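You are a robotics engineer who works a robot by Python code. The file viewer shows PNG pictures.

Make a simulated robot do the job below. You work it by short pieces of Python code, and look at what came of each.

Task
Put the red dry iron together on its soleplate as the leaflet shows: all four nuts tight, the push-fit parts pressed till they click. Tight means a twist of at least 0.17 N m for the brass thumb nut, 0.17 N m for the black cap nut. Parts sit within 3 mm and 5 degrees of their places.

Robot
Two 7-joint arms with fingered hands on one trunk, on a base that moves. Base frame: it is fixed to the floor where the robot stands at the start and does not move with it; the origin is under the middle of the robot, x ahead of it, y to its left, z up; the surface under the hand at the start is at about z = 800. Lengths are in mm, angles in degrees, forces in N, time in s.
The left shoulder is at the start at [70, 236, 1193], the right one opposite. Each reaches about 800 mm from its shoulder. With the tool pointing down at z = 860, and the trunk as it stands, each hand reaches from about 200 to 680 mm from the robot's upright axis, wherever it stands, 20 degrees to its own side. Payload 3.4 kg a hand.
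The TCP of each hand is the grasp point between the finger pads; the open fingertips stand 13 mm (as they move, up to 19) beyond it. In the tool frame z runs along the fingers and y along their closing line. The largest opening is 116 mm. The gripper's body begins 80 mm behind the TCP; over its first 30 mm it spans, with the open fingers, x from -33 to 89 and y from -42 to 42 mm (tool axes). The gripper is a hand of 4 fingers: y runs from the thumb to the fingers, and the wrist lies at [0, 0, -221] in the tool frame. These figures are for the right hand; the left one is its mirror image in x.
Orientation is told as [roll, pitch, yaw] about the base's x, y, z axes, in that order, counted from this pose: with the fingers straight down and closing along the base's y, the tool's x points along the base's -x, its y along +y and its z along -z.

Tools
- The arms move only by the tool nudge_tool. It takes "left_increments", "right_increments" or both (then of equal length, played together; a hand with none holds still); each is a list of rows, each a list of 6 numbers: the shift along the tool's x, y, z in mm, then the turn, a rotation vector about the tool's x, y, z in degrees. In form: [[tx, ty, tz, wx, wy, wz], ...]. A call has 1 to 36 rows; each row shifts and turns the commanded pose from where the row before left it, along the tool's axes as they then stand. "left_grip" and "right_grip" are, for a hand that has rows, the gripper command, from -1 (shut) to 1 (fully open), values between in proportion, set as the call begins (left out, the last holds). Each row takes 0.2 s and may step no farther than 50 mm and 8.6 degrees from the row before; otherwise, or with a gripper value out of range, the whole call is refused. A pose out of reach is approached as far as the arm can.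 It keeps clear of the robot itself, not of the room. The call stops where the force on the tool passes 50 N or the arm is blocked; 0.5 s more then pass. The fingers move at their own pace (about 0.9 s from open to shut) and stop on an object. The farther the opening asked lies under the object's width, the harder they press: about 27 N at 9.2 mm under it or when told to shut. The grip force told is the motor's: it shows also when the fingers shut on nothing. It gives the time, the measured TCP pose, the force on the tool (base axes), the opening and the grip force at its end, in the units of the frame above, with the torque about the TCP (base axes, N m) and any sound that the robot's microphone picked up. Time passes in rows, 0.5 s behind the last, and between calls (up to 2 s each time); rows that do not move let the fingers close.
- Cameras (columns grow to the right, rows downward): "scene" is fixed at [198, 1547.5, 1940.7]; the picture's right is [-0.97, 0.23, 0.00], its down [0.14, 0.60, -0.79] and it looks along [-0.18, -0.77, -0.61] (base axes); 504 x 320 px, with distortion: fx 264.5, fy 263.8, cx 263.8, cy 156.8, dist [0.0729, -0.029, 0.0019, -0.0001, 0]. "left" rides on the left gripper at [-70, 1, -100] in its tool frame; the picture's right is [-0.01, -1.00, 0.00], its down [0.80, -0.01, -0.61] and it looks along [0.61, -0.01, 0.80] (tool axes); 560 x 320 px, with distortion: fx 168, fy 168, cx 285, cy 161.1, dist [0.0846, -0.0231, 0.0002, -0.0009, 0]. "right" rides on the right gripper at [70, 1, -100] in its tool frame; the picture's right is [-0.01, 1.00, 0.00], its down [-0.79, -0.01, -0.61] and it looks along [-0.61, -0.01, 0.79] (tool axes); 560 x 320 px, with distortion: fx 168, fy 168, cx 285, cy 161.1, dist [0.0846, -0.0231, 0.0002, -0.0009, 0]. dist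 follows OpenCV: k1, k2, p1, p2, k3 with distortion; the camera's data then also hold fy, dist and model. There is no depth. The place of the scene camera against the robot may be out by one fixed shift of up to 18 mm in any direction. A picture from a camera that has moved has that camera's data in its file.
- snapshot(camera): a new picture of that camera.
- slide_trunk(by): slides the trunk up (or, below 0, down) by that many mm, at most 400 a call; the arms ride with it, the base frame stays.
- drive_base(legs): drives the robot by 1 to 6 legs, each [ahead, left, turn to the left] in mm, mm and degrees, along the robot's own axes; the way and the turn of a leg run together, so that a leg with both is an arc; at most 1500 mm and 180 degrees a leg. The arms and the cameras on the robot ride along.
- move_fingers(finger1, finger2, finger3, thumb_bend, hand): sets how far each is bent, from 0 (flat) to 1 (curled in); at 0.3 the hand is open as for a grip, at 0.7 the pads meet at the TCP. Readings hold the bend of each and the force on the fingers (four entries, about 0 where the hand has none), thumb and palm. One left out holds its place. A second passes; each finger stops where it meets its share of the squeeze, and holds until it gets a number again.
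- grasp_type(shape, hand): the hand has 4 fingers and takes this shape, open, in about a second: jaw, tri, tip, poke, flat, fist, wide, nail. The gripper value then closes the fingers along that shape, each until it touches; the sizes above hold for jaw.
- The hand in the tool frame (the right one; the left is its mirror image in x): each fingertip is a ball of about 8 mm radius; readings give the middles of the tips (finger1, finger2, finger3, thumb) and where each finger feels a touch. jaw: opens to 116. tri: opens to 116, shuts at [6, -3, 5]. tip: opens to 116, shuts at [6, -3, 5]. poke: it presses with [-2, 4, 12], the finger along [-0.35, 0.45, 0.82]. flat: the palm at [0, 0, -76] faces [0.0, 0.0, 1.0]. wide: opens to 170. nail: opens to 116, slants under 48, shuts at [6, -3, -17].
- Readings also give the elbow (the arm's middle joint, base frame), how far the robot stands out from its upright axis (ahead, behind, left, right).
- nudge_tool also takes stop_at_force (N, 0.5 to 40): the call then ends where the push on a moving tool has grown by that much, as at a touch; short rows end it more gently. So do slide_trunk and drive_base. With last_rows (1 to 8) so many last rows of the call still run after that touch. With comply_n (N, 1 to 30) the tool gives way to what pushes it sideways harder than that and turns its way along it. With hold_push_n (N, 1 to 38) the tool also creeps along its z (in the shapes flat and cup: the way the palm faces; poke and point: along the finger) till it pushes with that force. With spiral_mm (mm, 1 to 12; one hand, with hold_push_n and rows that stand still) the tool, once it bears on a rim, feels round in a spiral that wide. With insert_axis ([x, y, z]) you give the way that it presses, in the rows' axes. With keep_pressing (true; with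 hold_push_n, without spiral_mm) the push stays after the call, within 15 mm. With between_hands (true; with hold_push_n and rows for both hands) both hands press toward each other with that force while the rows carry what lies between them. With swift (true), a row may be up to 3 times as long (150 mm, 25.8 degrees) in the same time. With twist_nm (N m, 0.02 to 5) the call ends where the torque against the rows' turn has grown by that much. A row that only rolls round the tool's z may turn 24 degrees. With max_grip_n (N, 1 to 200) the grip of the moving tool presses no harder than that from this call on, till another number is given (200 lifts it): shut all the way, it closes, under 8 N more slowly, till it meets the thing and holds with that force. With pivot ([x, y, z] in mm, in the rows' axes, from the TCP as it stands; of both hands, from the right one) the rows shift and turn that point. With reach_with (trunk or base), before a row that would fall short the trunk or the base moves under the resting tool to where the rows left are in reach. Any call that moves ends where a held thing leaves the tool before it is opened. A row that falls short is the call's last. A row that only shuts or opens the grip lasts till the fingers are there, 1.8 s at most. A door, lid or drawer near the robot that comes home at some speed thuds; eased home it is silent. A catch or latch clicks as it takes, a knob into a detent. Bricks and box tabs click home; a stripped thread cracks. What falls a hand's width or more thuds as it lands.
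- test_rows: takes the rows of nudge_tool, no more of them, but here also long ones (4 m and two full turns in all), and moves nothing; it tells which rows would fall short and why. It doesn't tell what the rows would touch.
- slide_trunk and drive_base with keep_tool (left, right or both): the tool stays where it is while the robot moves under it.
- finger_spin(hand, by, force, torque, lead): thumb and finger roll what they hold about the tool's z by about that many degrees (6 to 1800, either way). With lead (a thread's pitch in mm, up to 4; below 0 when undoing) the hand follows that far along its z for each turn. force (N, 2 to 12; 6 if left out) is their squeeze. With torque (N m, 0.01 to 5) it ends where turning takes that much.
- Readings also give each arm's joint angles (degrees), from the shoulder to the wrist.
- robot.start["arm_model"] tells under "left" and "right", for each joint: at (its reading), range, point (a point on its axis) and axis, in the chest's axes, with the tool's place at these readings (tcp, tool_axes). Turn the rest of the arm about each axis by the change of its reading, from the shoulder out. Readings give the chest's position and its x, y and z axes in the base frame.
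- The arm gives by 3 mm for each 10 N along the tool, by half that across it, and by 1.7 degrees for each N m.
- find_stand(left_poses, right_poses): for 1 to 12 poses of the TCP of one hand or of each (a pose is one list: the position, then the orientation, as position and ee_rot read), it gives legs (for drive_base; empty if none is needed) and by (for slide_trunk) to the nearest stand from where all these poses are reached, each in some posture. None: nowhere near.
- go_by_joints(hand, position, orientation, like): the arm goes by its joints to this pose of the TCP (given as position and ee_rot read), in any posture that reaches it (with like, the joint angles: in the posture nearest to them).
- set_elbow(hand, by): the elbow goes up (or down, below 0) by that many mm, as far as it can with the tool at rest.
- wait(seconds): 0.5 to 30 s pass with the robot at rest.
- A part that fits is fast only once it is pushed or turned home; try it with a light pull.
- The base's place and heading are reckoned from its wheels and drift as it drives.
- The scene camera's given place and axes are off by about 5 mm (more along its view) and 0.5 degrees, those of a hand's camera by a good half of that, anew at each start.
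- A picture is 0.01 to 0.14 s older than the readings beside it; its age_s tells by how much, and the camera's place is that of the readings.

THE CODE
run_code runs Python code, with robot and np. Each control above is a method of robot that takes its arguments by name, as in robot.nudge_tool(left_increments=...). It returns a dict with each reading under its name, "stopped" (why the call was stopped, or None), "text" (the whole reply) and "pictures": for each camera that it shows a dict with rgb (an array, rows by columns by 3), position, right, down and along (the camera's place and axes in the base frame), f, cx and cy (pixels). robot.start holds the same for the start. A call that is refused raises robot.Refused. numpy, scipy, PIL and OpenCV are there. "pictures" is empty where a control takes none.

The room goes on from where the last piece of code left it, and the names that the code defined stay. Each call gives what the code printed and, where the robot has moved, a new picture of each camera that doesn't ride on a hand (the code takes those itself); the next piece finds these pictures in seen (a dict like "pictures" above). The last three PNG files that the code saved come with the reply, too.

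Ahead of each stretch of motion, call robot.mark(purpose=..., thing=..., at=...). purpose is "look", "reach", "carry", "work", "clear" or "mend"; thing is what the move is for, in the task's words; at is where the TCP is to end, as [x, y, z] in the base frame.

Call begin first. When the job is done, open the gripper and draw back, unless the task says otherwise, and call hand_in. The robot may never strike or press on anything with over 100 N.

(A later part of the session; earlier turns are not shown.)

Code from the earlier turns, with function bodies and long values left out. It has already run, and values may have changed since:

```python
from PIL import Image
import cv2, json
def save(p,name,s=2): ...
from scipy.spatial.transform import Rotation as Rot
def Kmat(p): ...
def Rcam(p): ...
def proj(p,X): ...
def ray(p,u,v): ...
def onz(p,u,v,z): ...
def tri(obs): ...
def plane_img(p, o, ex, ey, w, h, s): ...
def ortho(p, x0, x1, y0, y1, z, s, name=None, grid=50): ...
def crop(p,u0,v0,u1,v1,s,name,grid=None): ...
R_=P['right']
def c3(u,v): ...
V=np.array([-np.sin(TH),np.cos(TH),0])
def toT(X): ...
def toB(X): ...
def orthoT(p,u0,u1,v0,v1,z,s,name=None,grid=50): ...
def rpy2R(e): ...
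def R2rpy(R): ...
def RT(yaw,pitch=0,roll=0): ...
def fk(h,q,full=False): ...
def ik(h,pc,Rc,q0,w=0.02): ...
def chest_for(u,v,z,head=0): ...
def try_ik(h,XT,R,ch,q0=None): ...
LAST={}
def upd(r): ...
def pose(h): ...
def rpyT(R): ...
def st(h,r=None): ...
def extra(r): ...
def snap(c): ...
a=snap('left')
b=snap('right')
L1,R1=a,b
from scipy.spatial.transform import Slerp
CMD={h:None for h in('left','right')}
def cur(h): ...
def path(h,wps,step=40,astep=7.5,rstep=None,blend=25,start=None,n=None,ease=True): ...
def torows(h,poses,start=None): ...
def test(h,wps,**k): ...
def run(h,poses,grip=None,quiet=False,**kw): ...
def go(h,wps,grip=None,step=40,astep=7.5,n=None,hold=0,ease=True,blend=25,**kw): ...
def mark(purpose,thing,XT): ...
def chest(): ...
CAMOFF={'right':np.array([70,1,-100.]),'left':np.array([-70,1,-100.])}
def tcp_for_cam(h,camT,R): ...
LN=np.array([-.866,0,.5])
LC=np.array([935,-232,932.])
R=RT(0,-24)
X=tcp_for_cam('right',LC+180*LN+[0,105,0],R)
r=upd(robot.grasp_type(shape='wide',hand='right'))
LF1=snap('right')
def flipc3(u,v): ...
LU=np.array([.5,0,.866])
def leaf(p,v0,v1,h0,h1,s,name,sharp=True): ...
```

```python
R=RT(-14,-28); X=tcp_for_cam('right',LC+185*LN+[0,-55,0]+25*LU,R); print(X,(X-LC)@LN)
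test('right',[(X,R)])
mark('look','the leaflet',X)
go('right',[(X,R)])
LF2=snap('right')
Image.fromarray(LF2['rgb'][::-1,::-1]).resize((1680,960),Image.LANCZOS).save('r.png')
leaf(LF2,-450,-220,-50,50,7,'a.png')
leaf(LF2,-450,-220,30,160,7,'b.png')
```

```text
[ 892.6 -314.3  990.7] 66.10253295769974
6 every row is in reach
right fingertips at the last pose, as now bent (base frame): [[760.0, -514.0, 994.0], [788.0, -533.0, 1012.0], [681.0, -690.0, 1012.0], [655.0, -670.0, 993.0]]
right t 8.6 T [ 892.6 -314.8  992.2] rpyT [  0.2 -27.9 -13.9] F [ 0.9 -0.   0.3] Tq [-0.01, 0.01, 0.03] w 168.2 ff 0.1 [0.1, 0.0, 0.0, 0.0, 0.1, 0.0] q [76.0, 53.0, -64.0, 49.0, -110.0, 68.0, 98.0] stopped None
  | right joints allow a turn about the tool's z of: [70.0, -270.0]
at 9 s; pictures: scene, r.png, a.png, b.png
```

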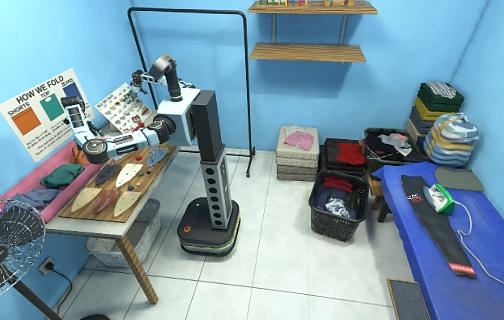

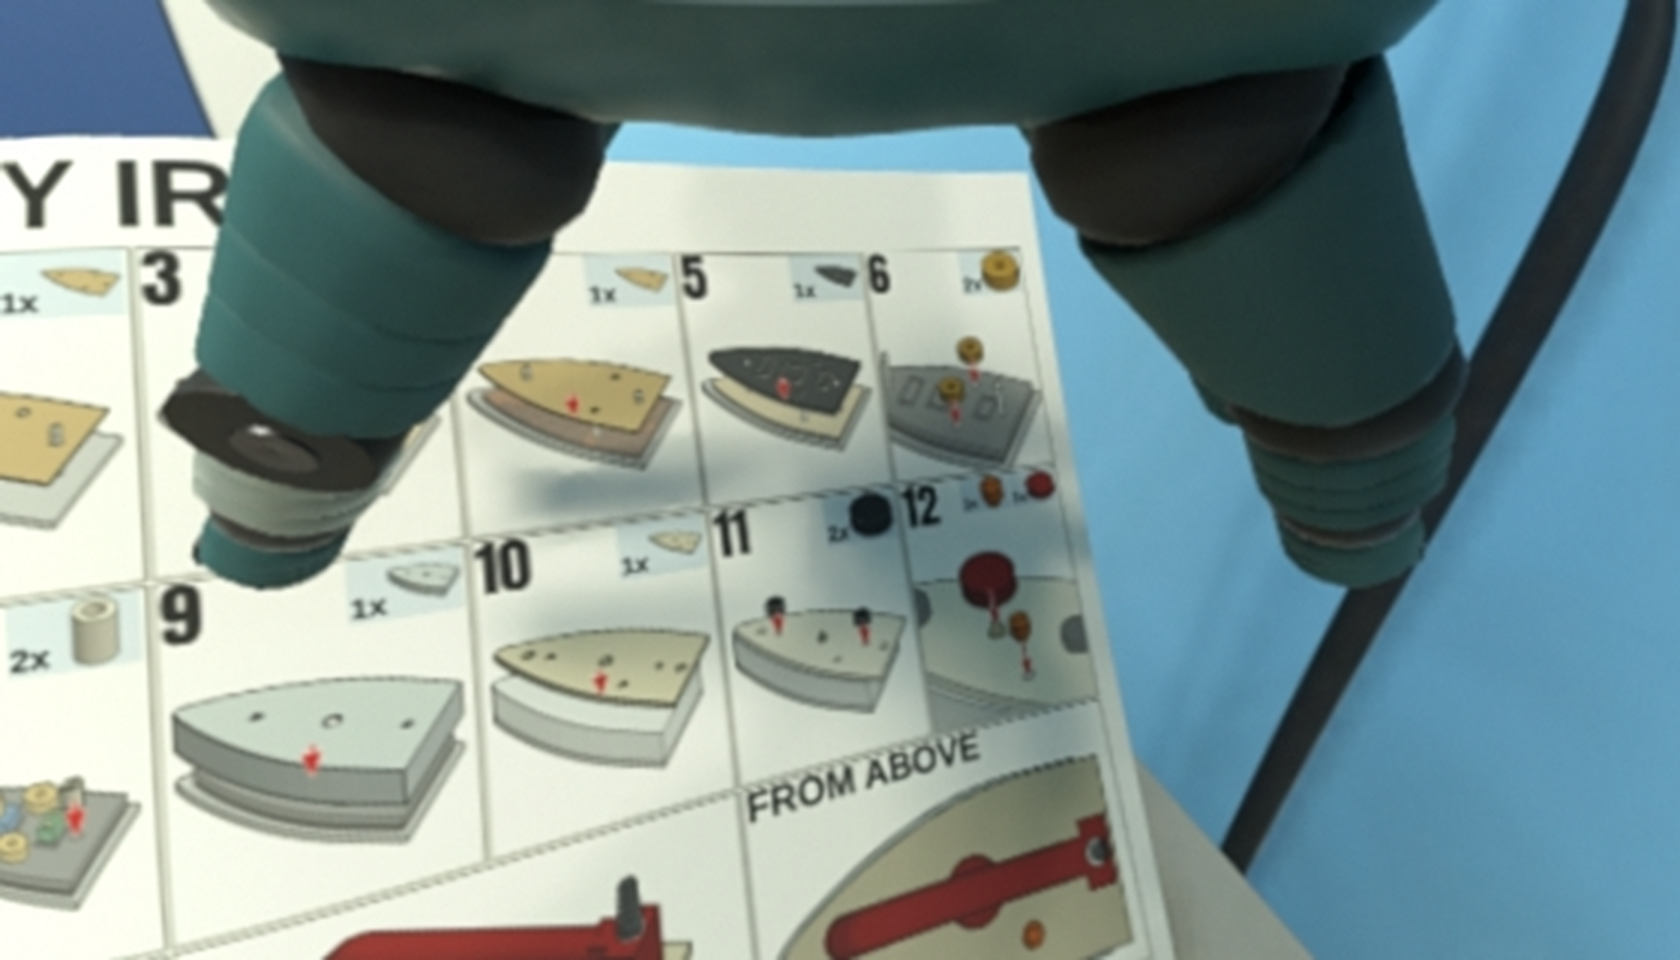

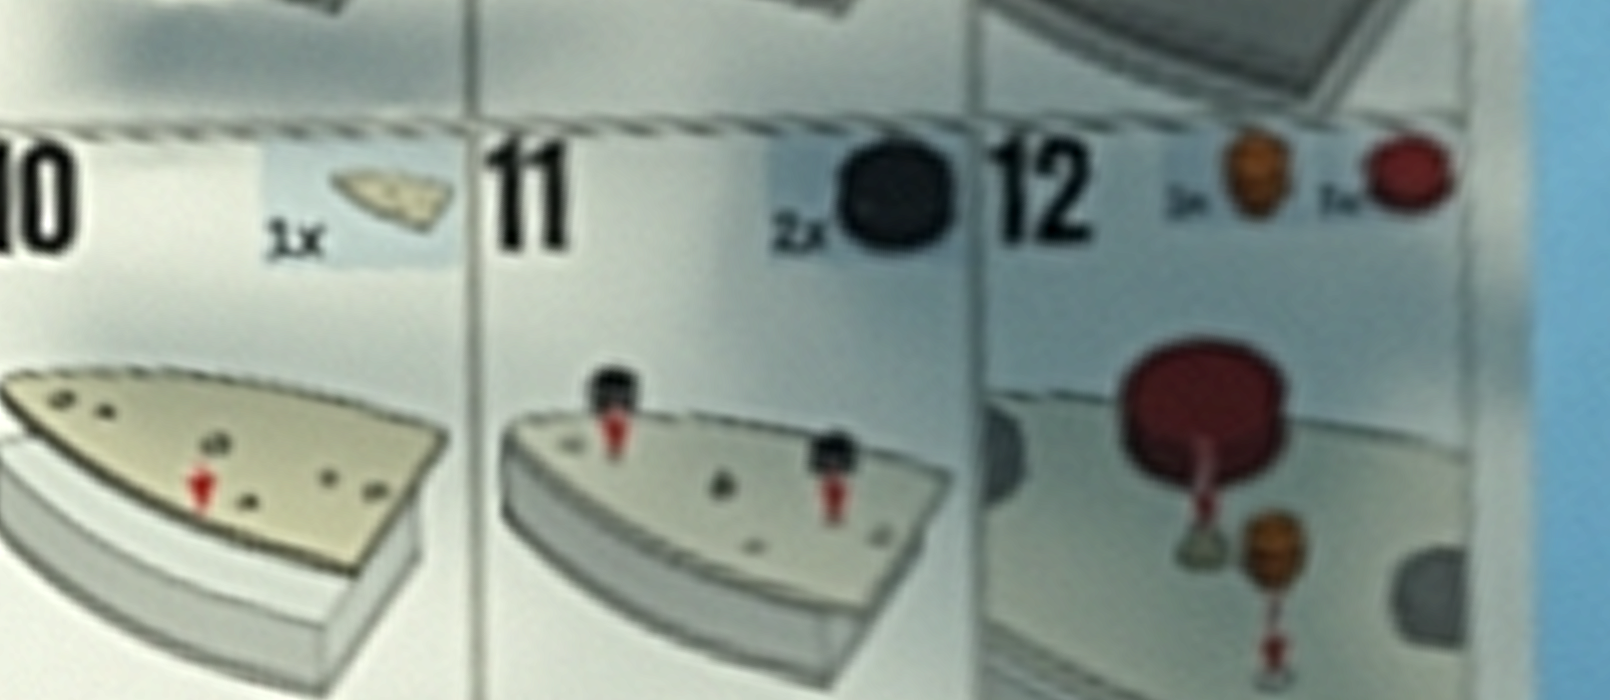

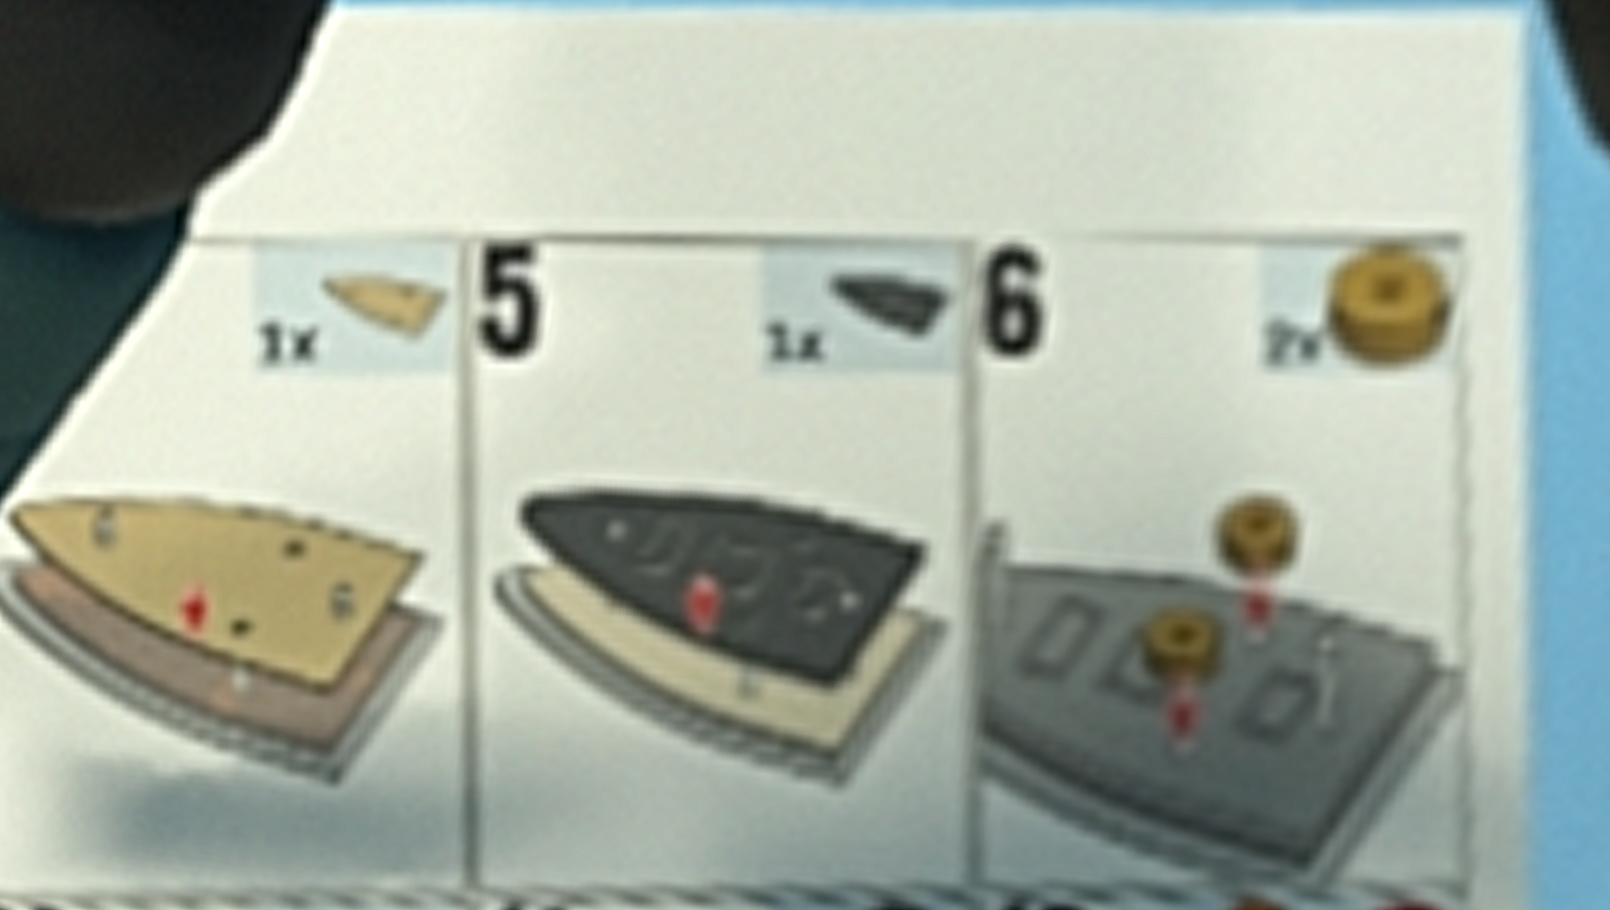

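```python
orthoT(L1,440,860,280,760,815,3,'a.png')
orthoT(R1,560,900,-170,520,815,2.3,'b.png')
crop(R1,380,0,560,160,8,'c.png',10)
```

```text
at 9 s; pictures: a.png, b.png, c.png
```

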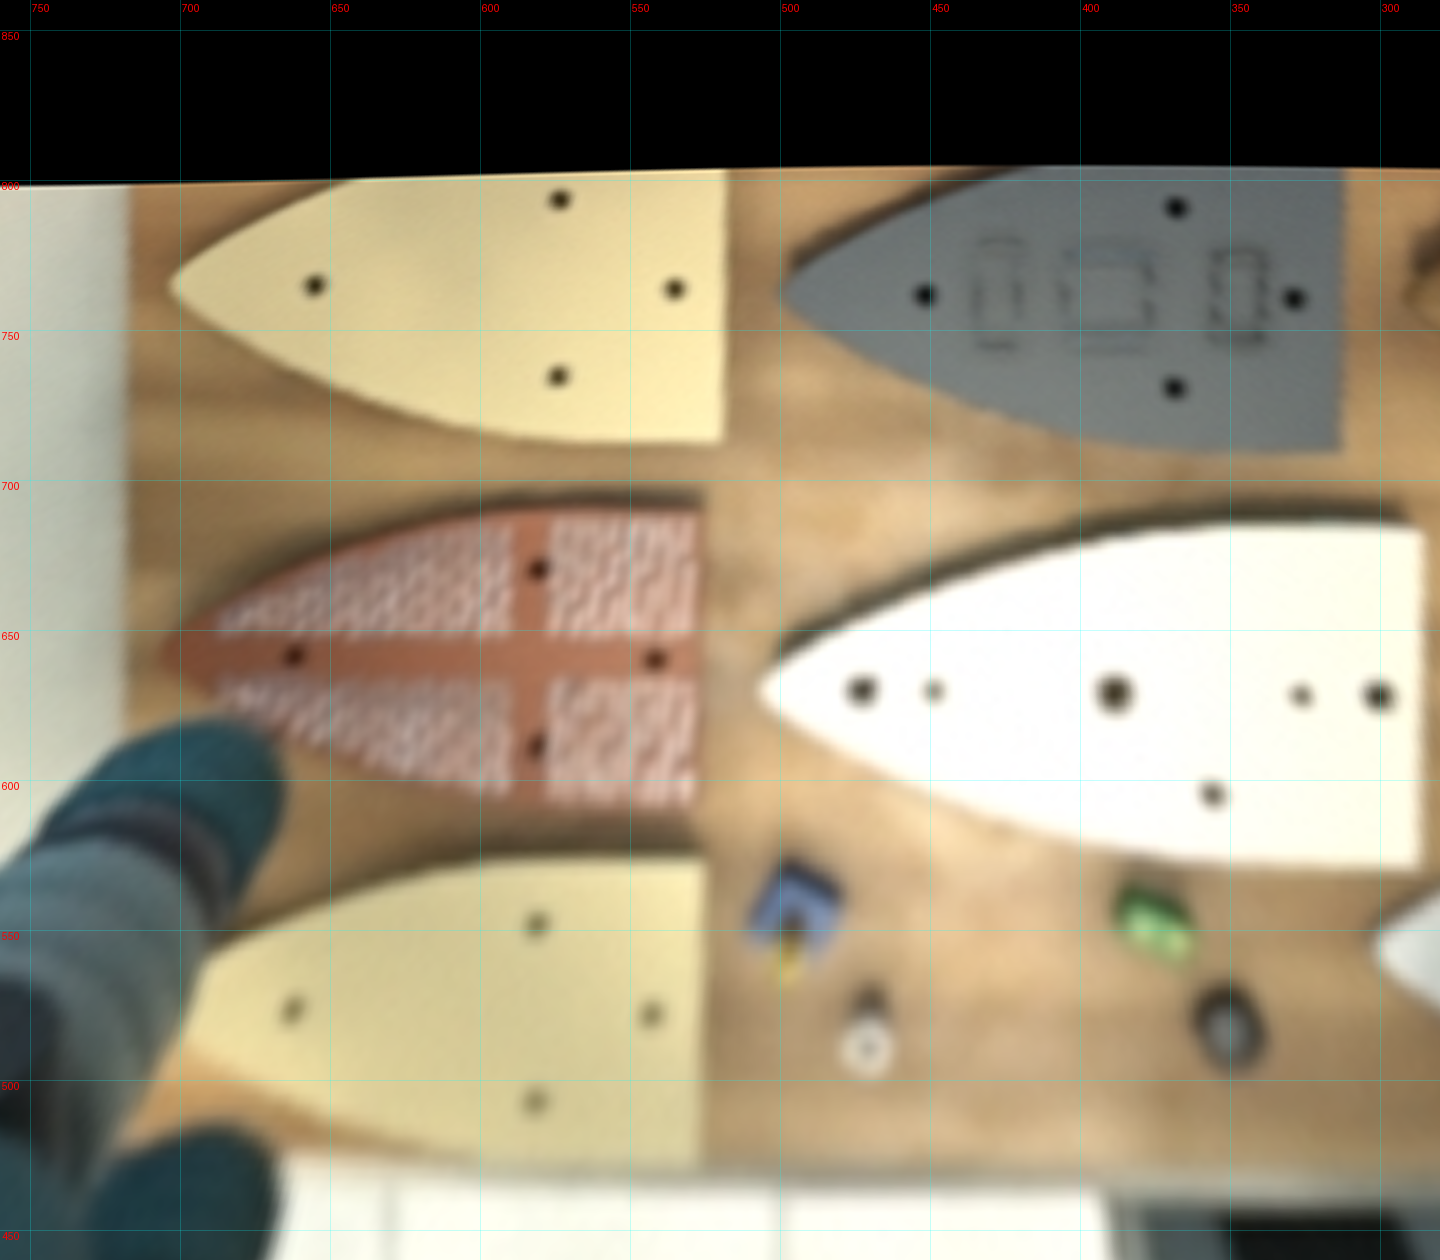

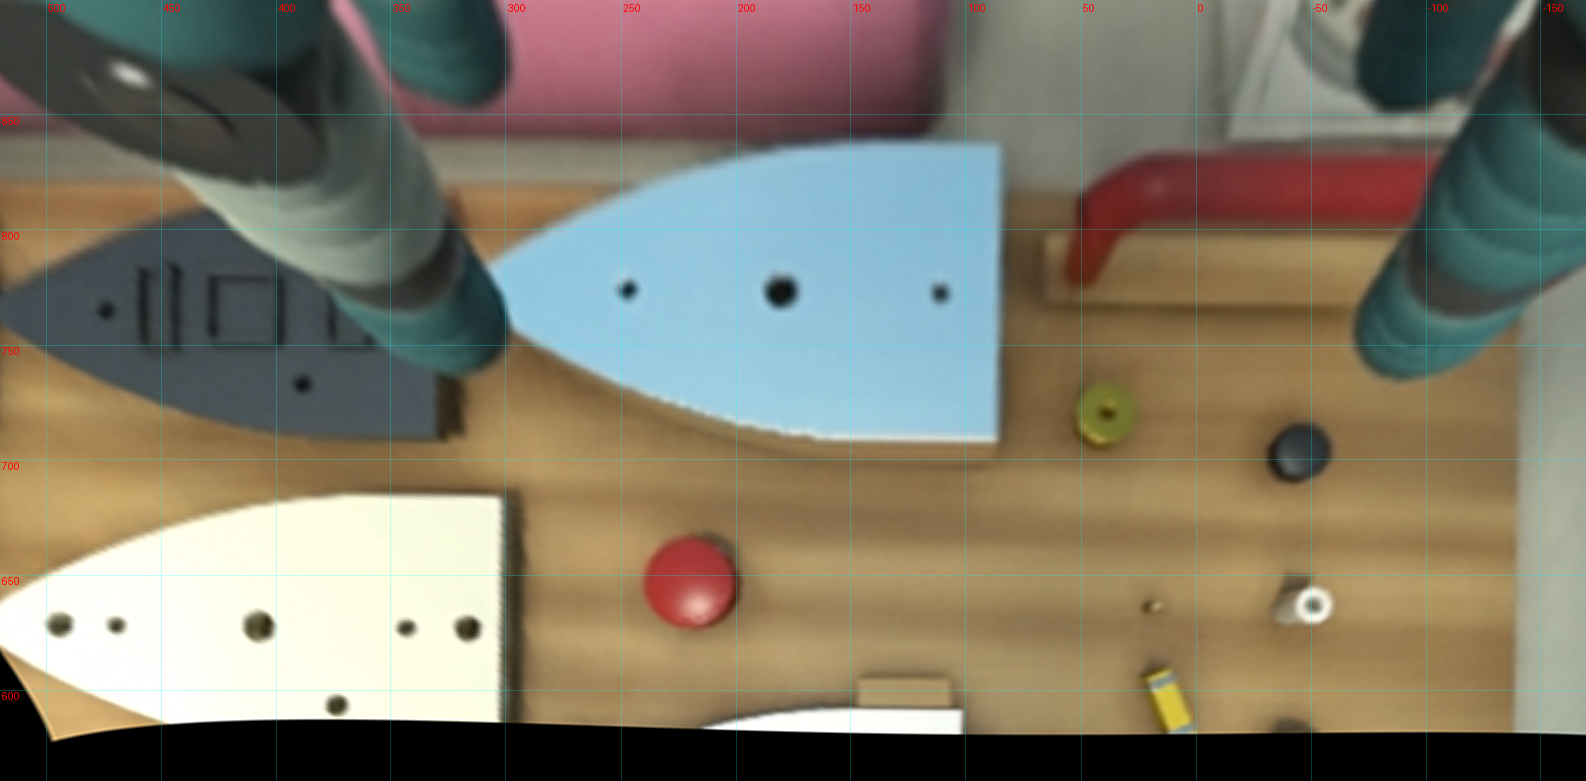

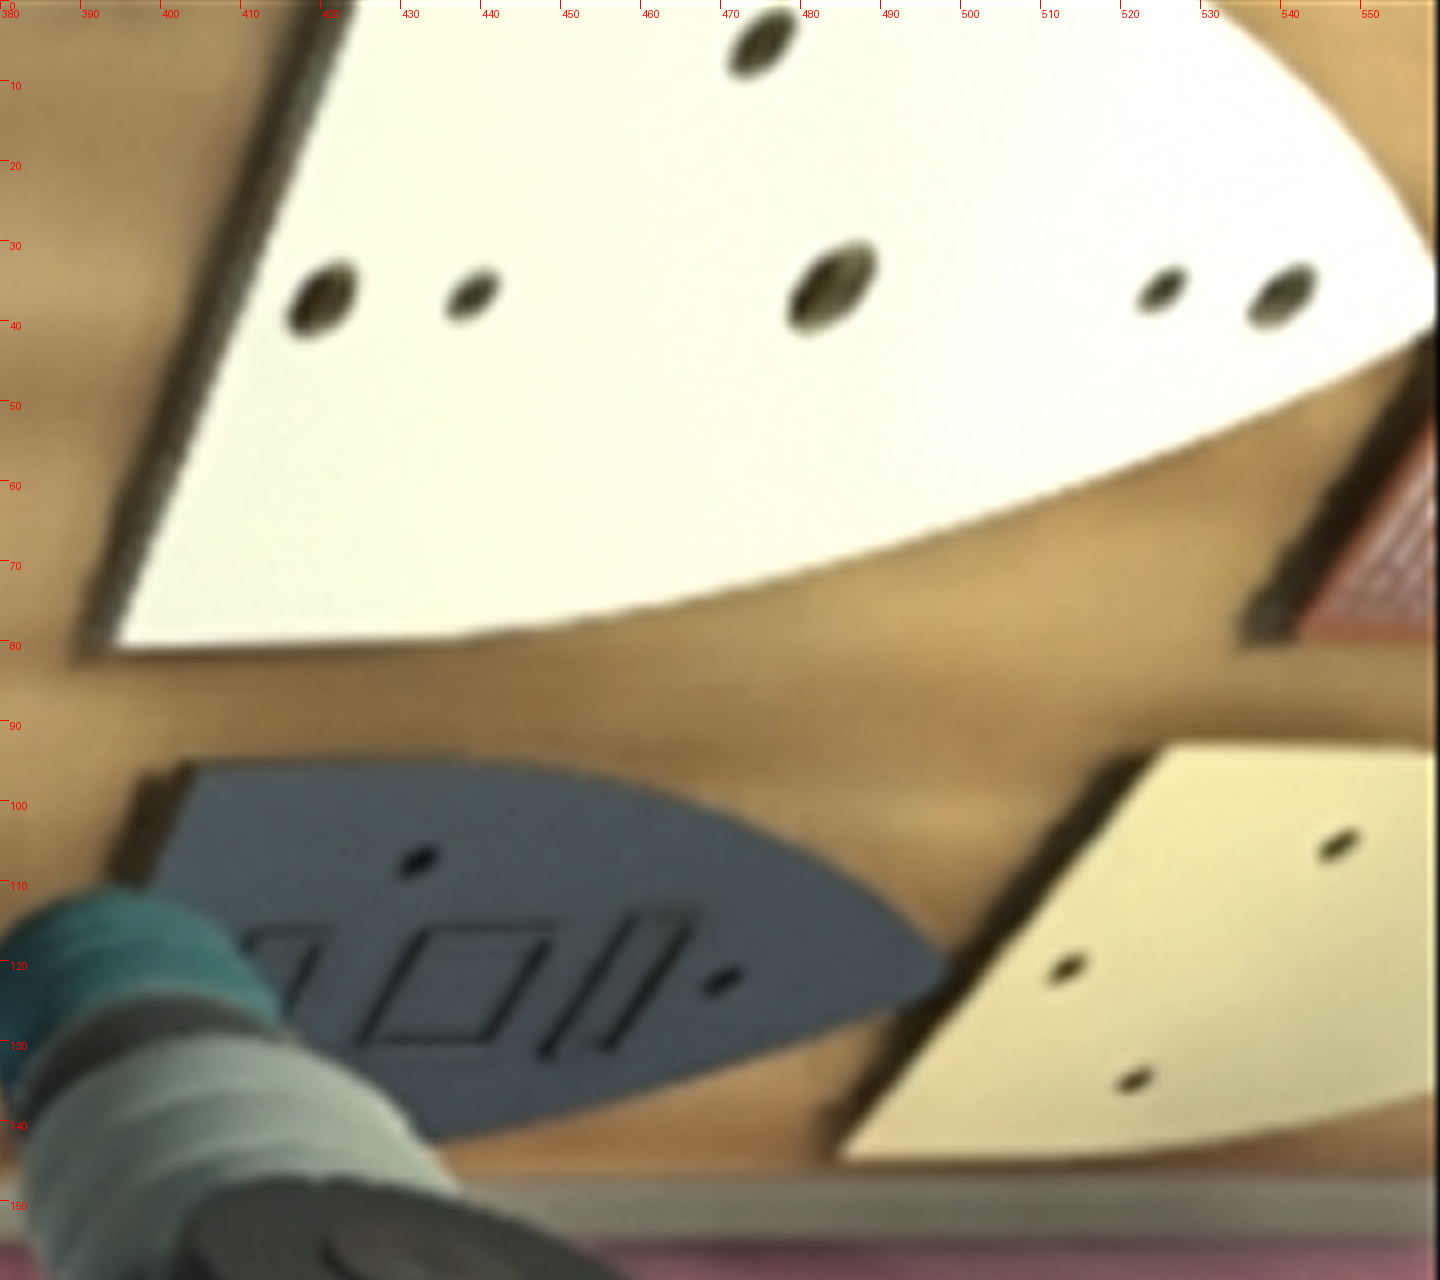

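```python
Wr=([545,-10,950],RT(90))
mark('clear','the leaflet',Wr[0])
ps=path('right',[([800,-220,1020],RT(15,-15)),([700,-80,1000],RT(65,-3)),Wr])
print(len(ps)); print(robot.test_rows(right_increments=torows('right',ps))['text'])
k=int(np.argmin([np.linalg.norm(toT(p[0])-[700,-80,1000]) for p in ps]))+1
run('right',ps[:k]); R2=snap('right')
run('right',ps[k:]); R3=snap('right')
save(R2,'a.png',3);save(R3,'b.png',3)
```

```text
17
every row is in reach
right fingertips at the last pose, as now bent (base frame): [[411.0, -184.0, 964.0], [424.0, -148.0, 964.0], [602.0, -215.0, 964.0], [587.0, -250.0, 962.0]]
right t 12.0 T [ 698.   -82.1 1001.6] rpyT [ 0.  -2.7 64.8] F [ 1.5 -0.1  0. ] Tq [0.01, -0.01, 0.01] w 168.2 ff 0.1 [0.0, 0.0, 0.1, 0.1, 0.0, 0.1] q [72.0, 65.0, -64.0, 108.0, -93.0, 99.0, 66.0] stopped None
  | right joints allow a turn about the tool's z of: [100.0, -230.0]
right t 13.7 T [544.4  -8.8 948.5] rpyT [-0.2  0.  90. ] F [-0.5 -0.1 -1.2] Tq [-0.01, 0.01, 0.01] w 168.2 ff 0.0 [0.1, 0.1, 0.0, 0.1, 0.1, 0.0] q [63.0, 74.0, -68.0, 144.0, -98.0, 93.0, 68.0] stopped None
  | right joints allow a turn about the tool's z of: [100.0, -240.0]
at 14 s; pictures: scene, a.png, b.png
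```

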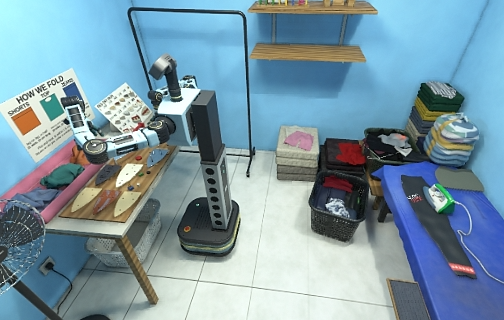

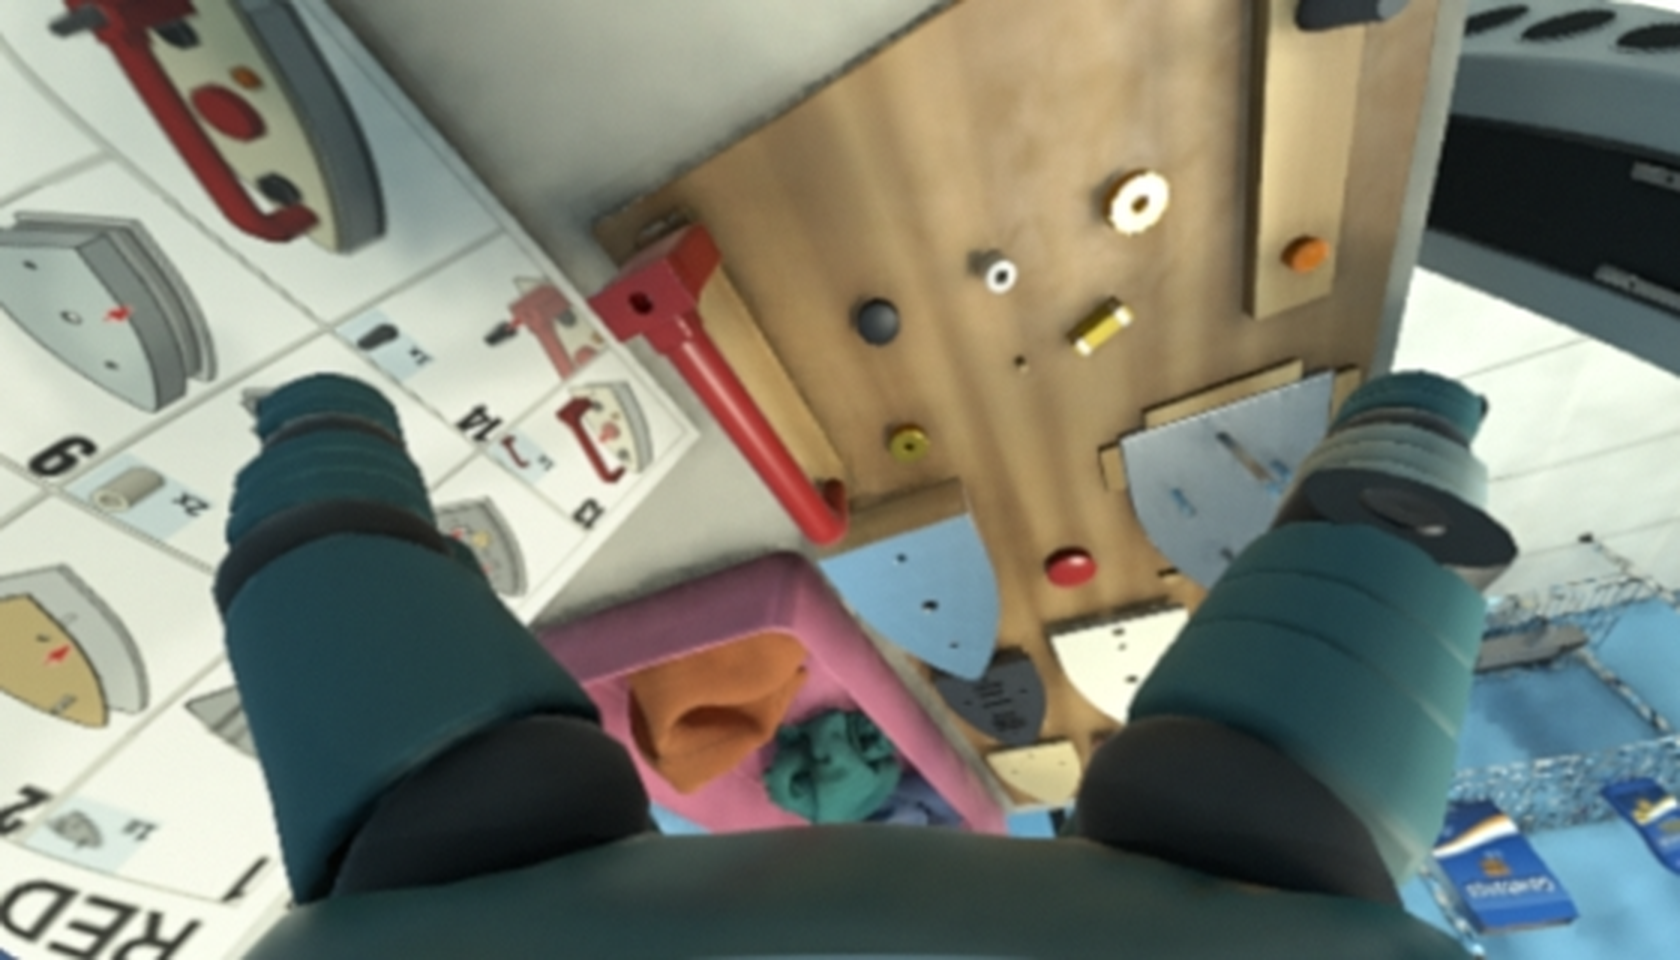

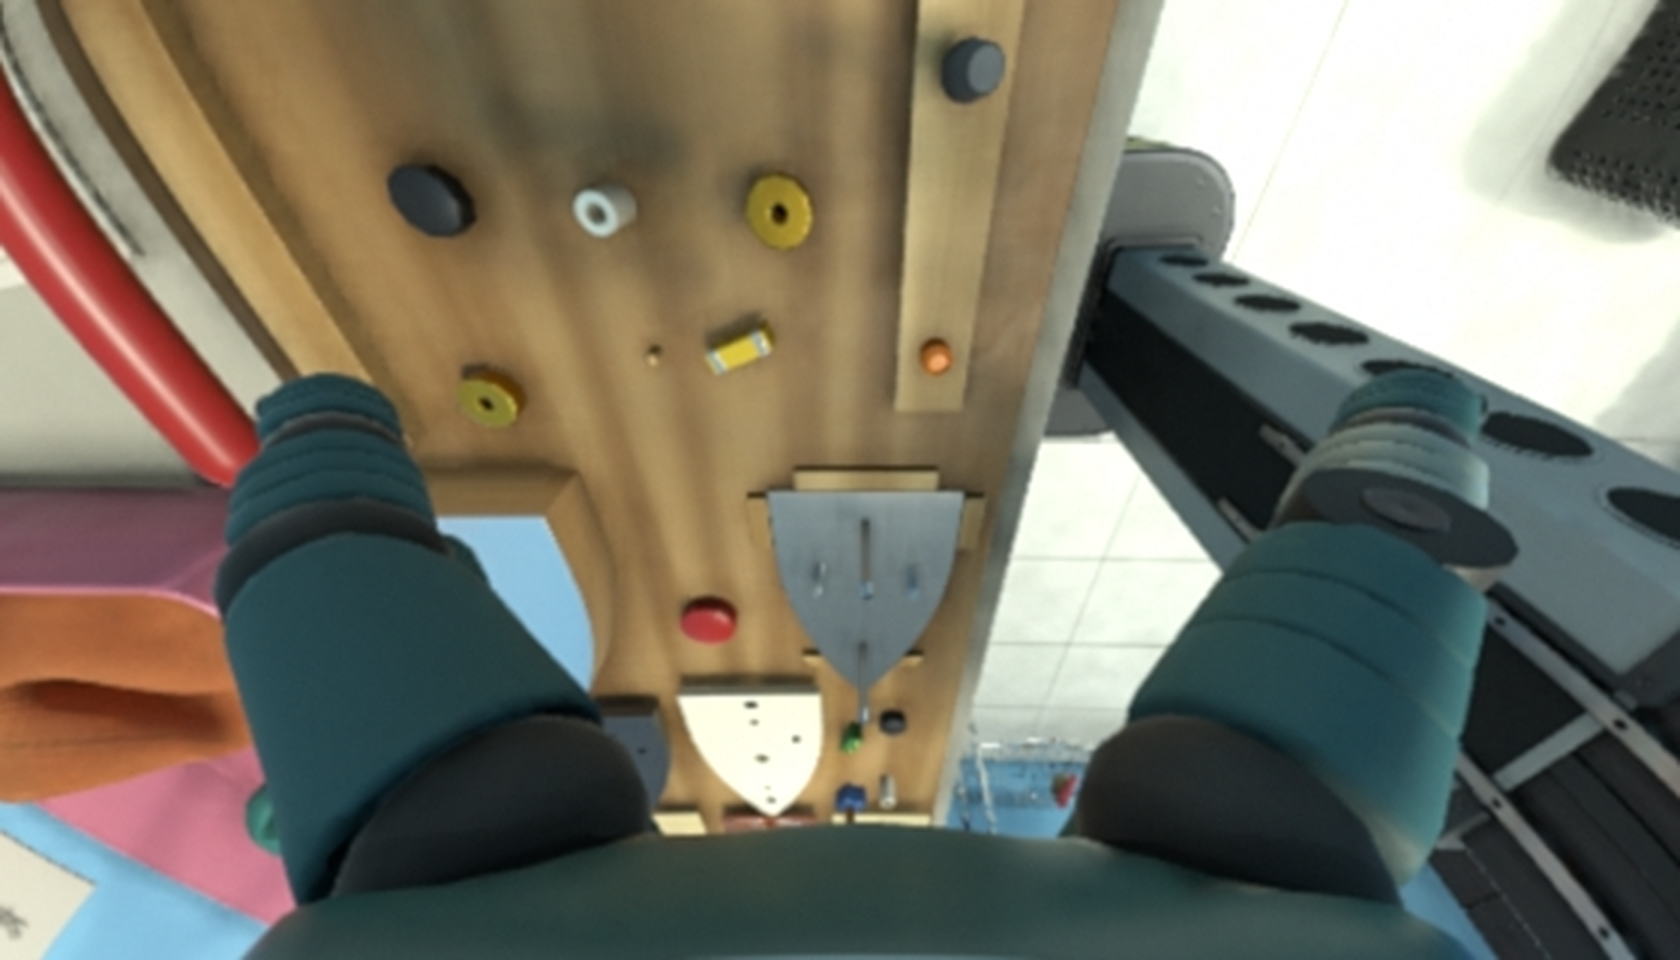

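```python
mark('reach','first mica sheet',[525,590,825])
ps=path('left',[([600,520,1000],RT(55)),([527,588,900],RT(90))])
print(len(ps)); print(robot.test_rows(left_increments=torows('left',ps))['text'])
k=int(np.argmin([np.linalg.norm(toT(p[0])-[600,520,1000]) for p in ps]))+1
run('left',ps[:k]); L2=snap('left')
run('left',ps[k:]); L3=snap('left')
save(L2,'a.png',3);save(L3,'b.png',3)
```

```text
13
every row is in reach
left fingertips at the last pose, as now bent (base frame): [[643.0, 409.0, 896.0], [630.0, 373.0, 896.0], [754.0, 327.0, 896.0], [767.0, 363.0, 896.0]]
left t 16.7 T [595.7 522.8 999.4] rpyT [ 0.  -0.2 55.8] F [-0.5  0.8  0.2] Tq [0.0, -0.01, -0.05] w 115.7 ff 0.1 [0.0, 0.1, 0.0, 0.0, 0.1, 0.0] q [82.0, 85.0, -76.0, 130.0, -87.0, 95.0, 11.0] stopped None
  | left joints allow a turn about the tool's z of: [180.0, -160.0]
left t 18.3 T [525.3 587.4 897.8] rpyT [-0.1  0.2 89.9] F [ 0.7 -0.3 -0.5] Tq [-0.01, -0.01, -0.04] w 115.7 ff 0.1 [0.1, 0.0, 0.1, 0.0, 0.1, 0.0] q [69.0, 106.0, -88.0, 137.0, -99.0, 73.0, 32.0] stopped None
  | left joints allow a turn about the tool's z of: [200.0, -140.0]
at 18 s; pictures: scene, a.png, b.png
```

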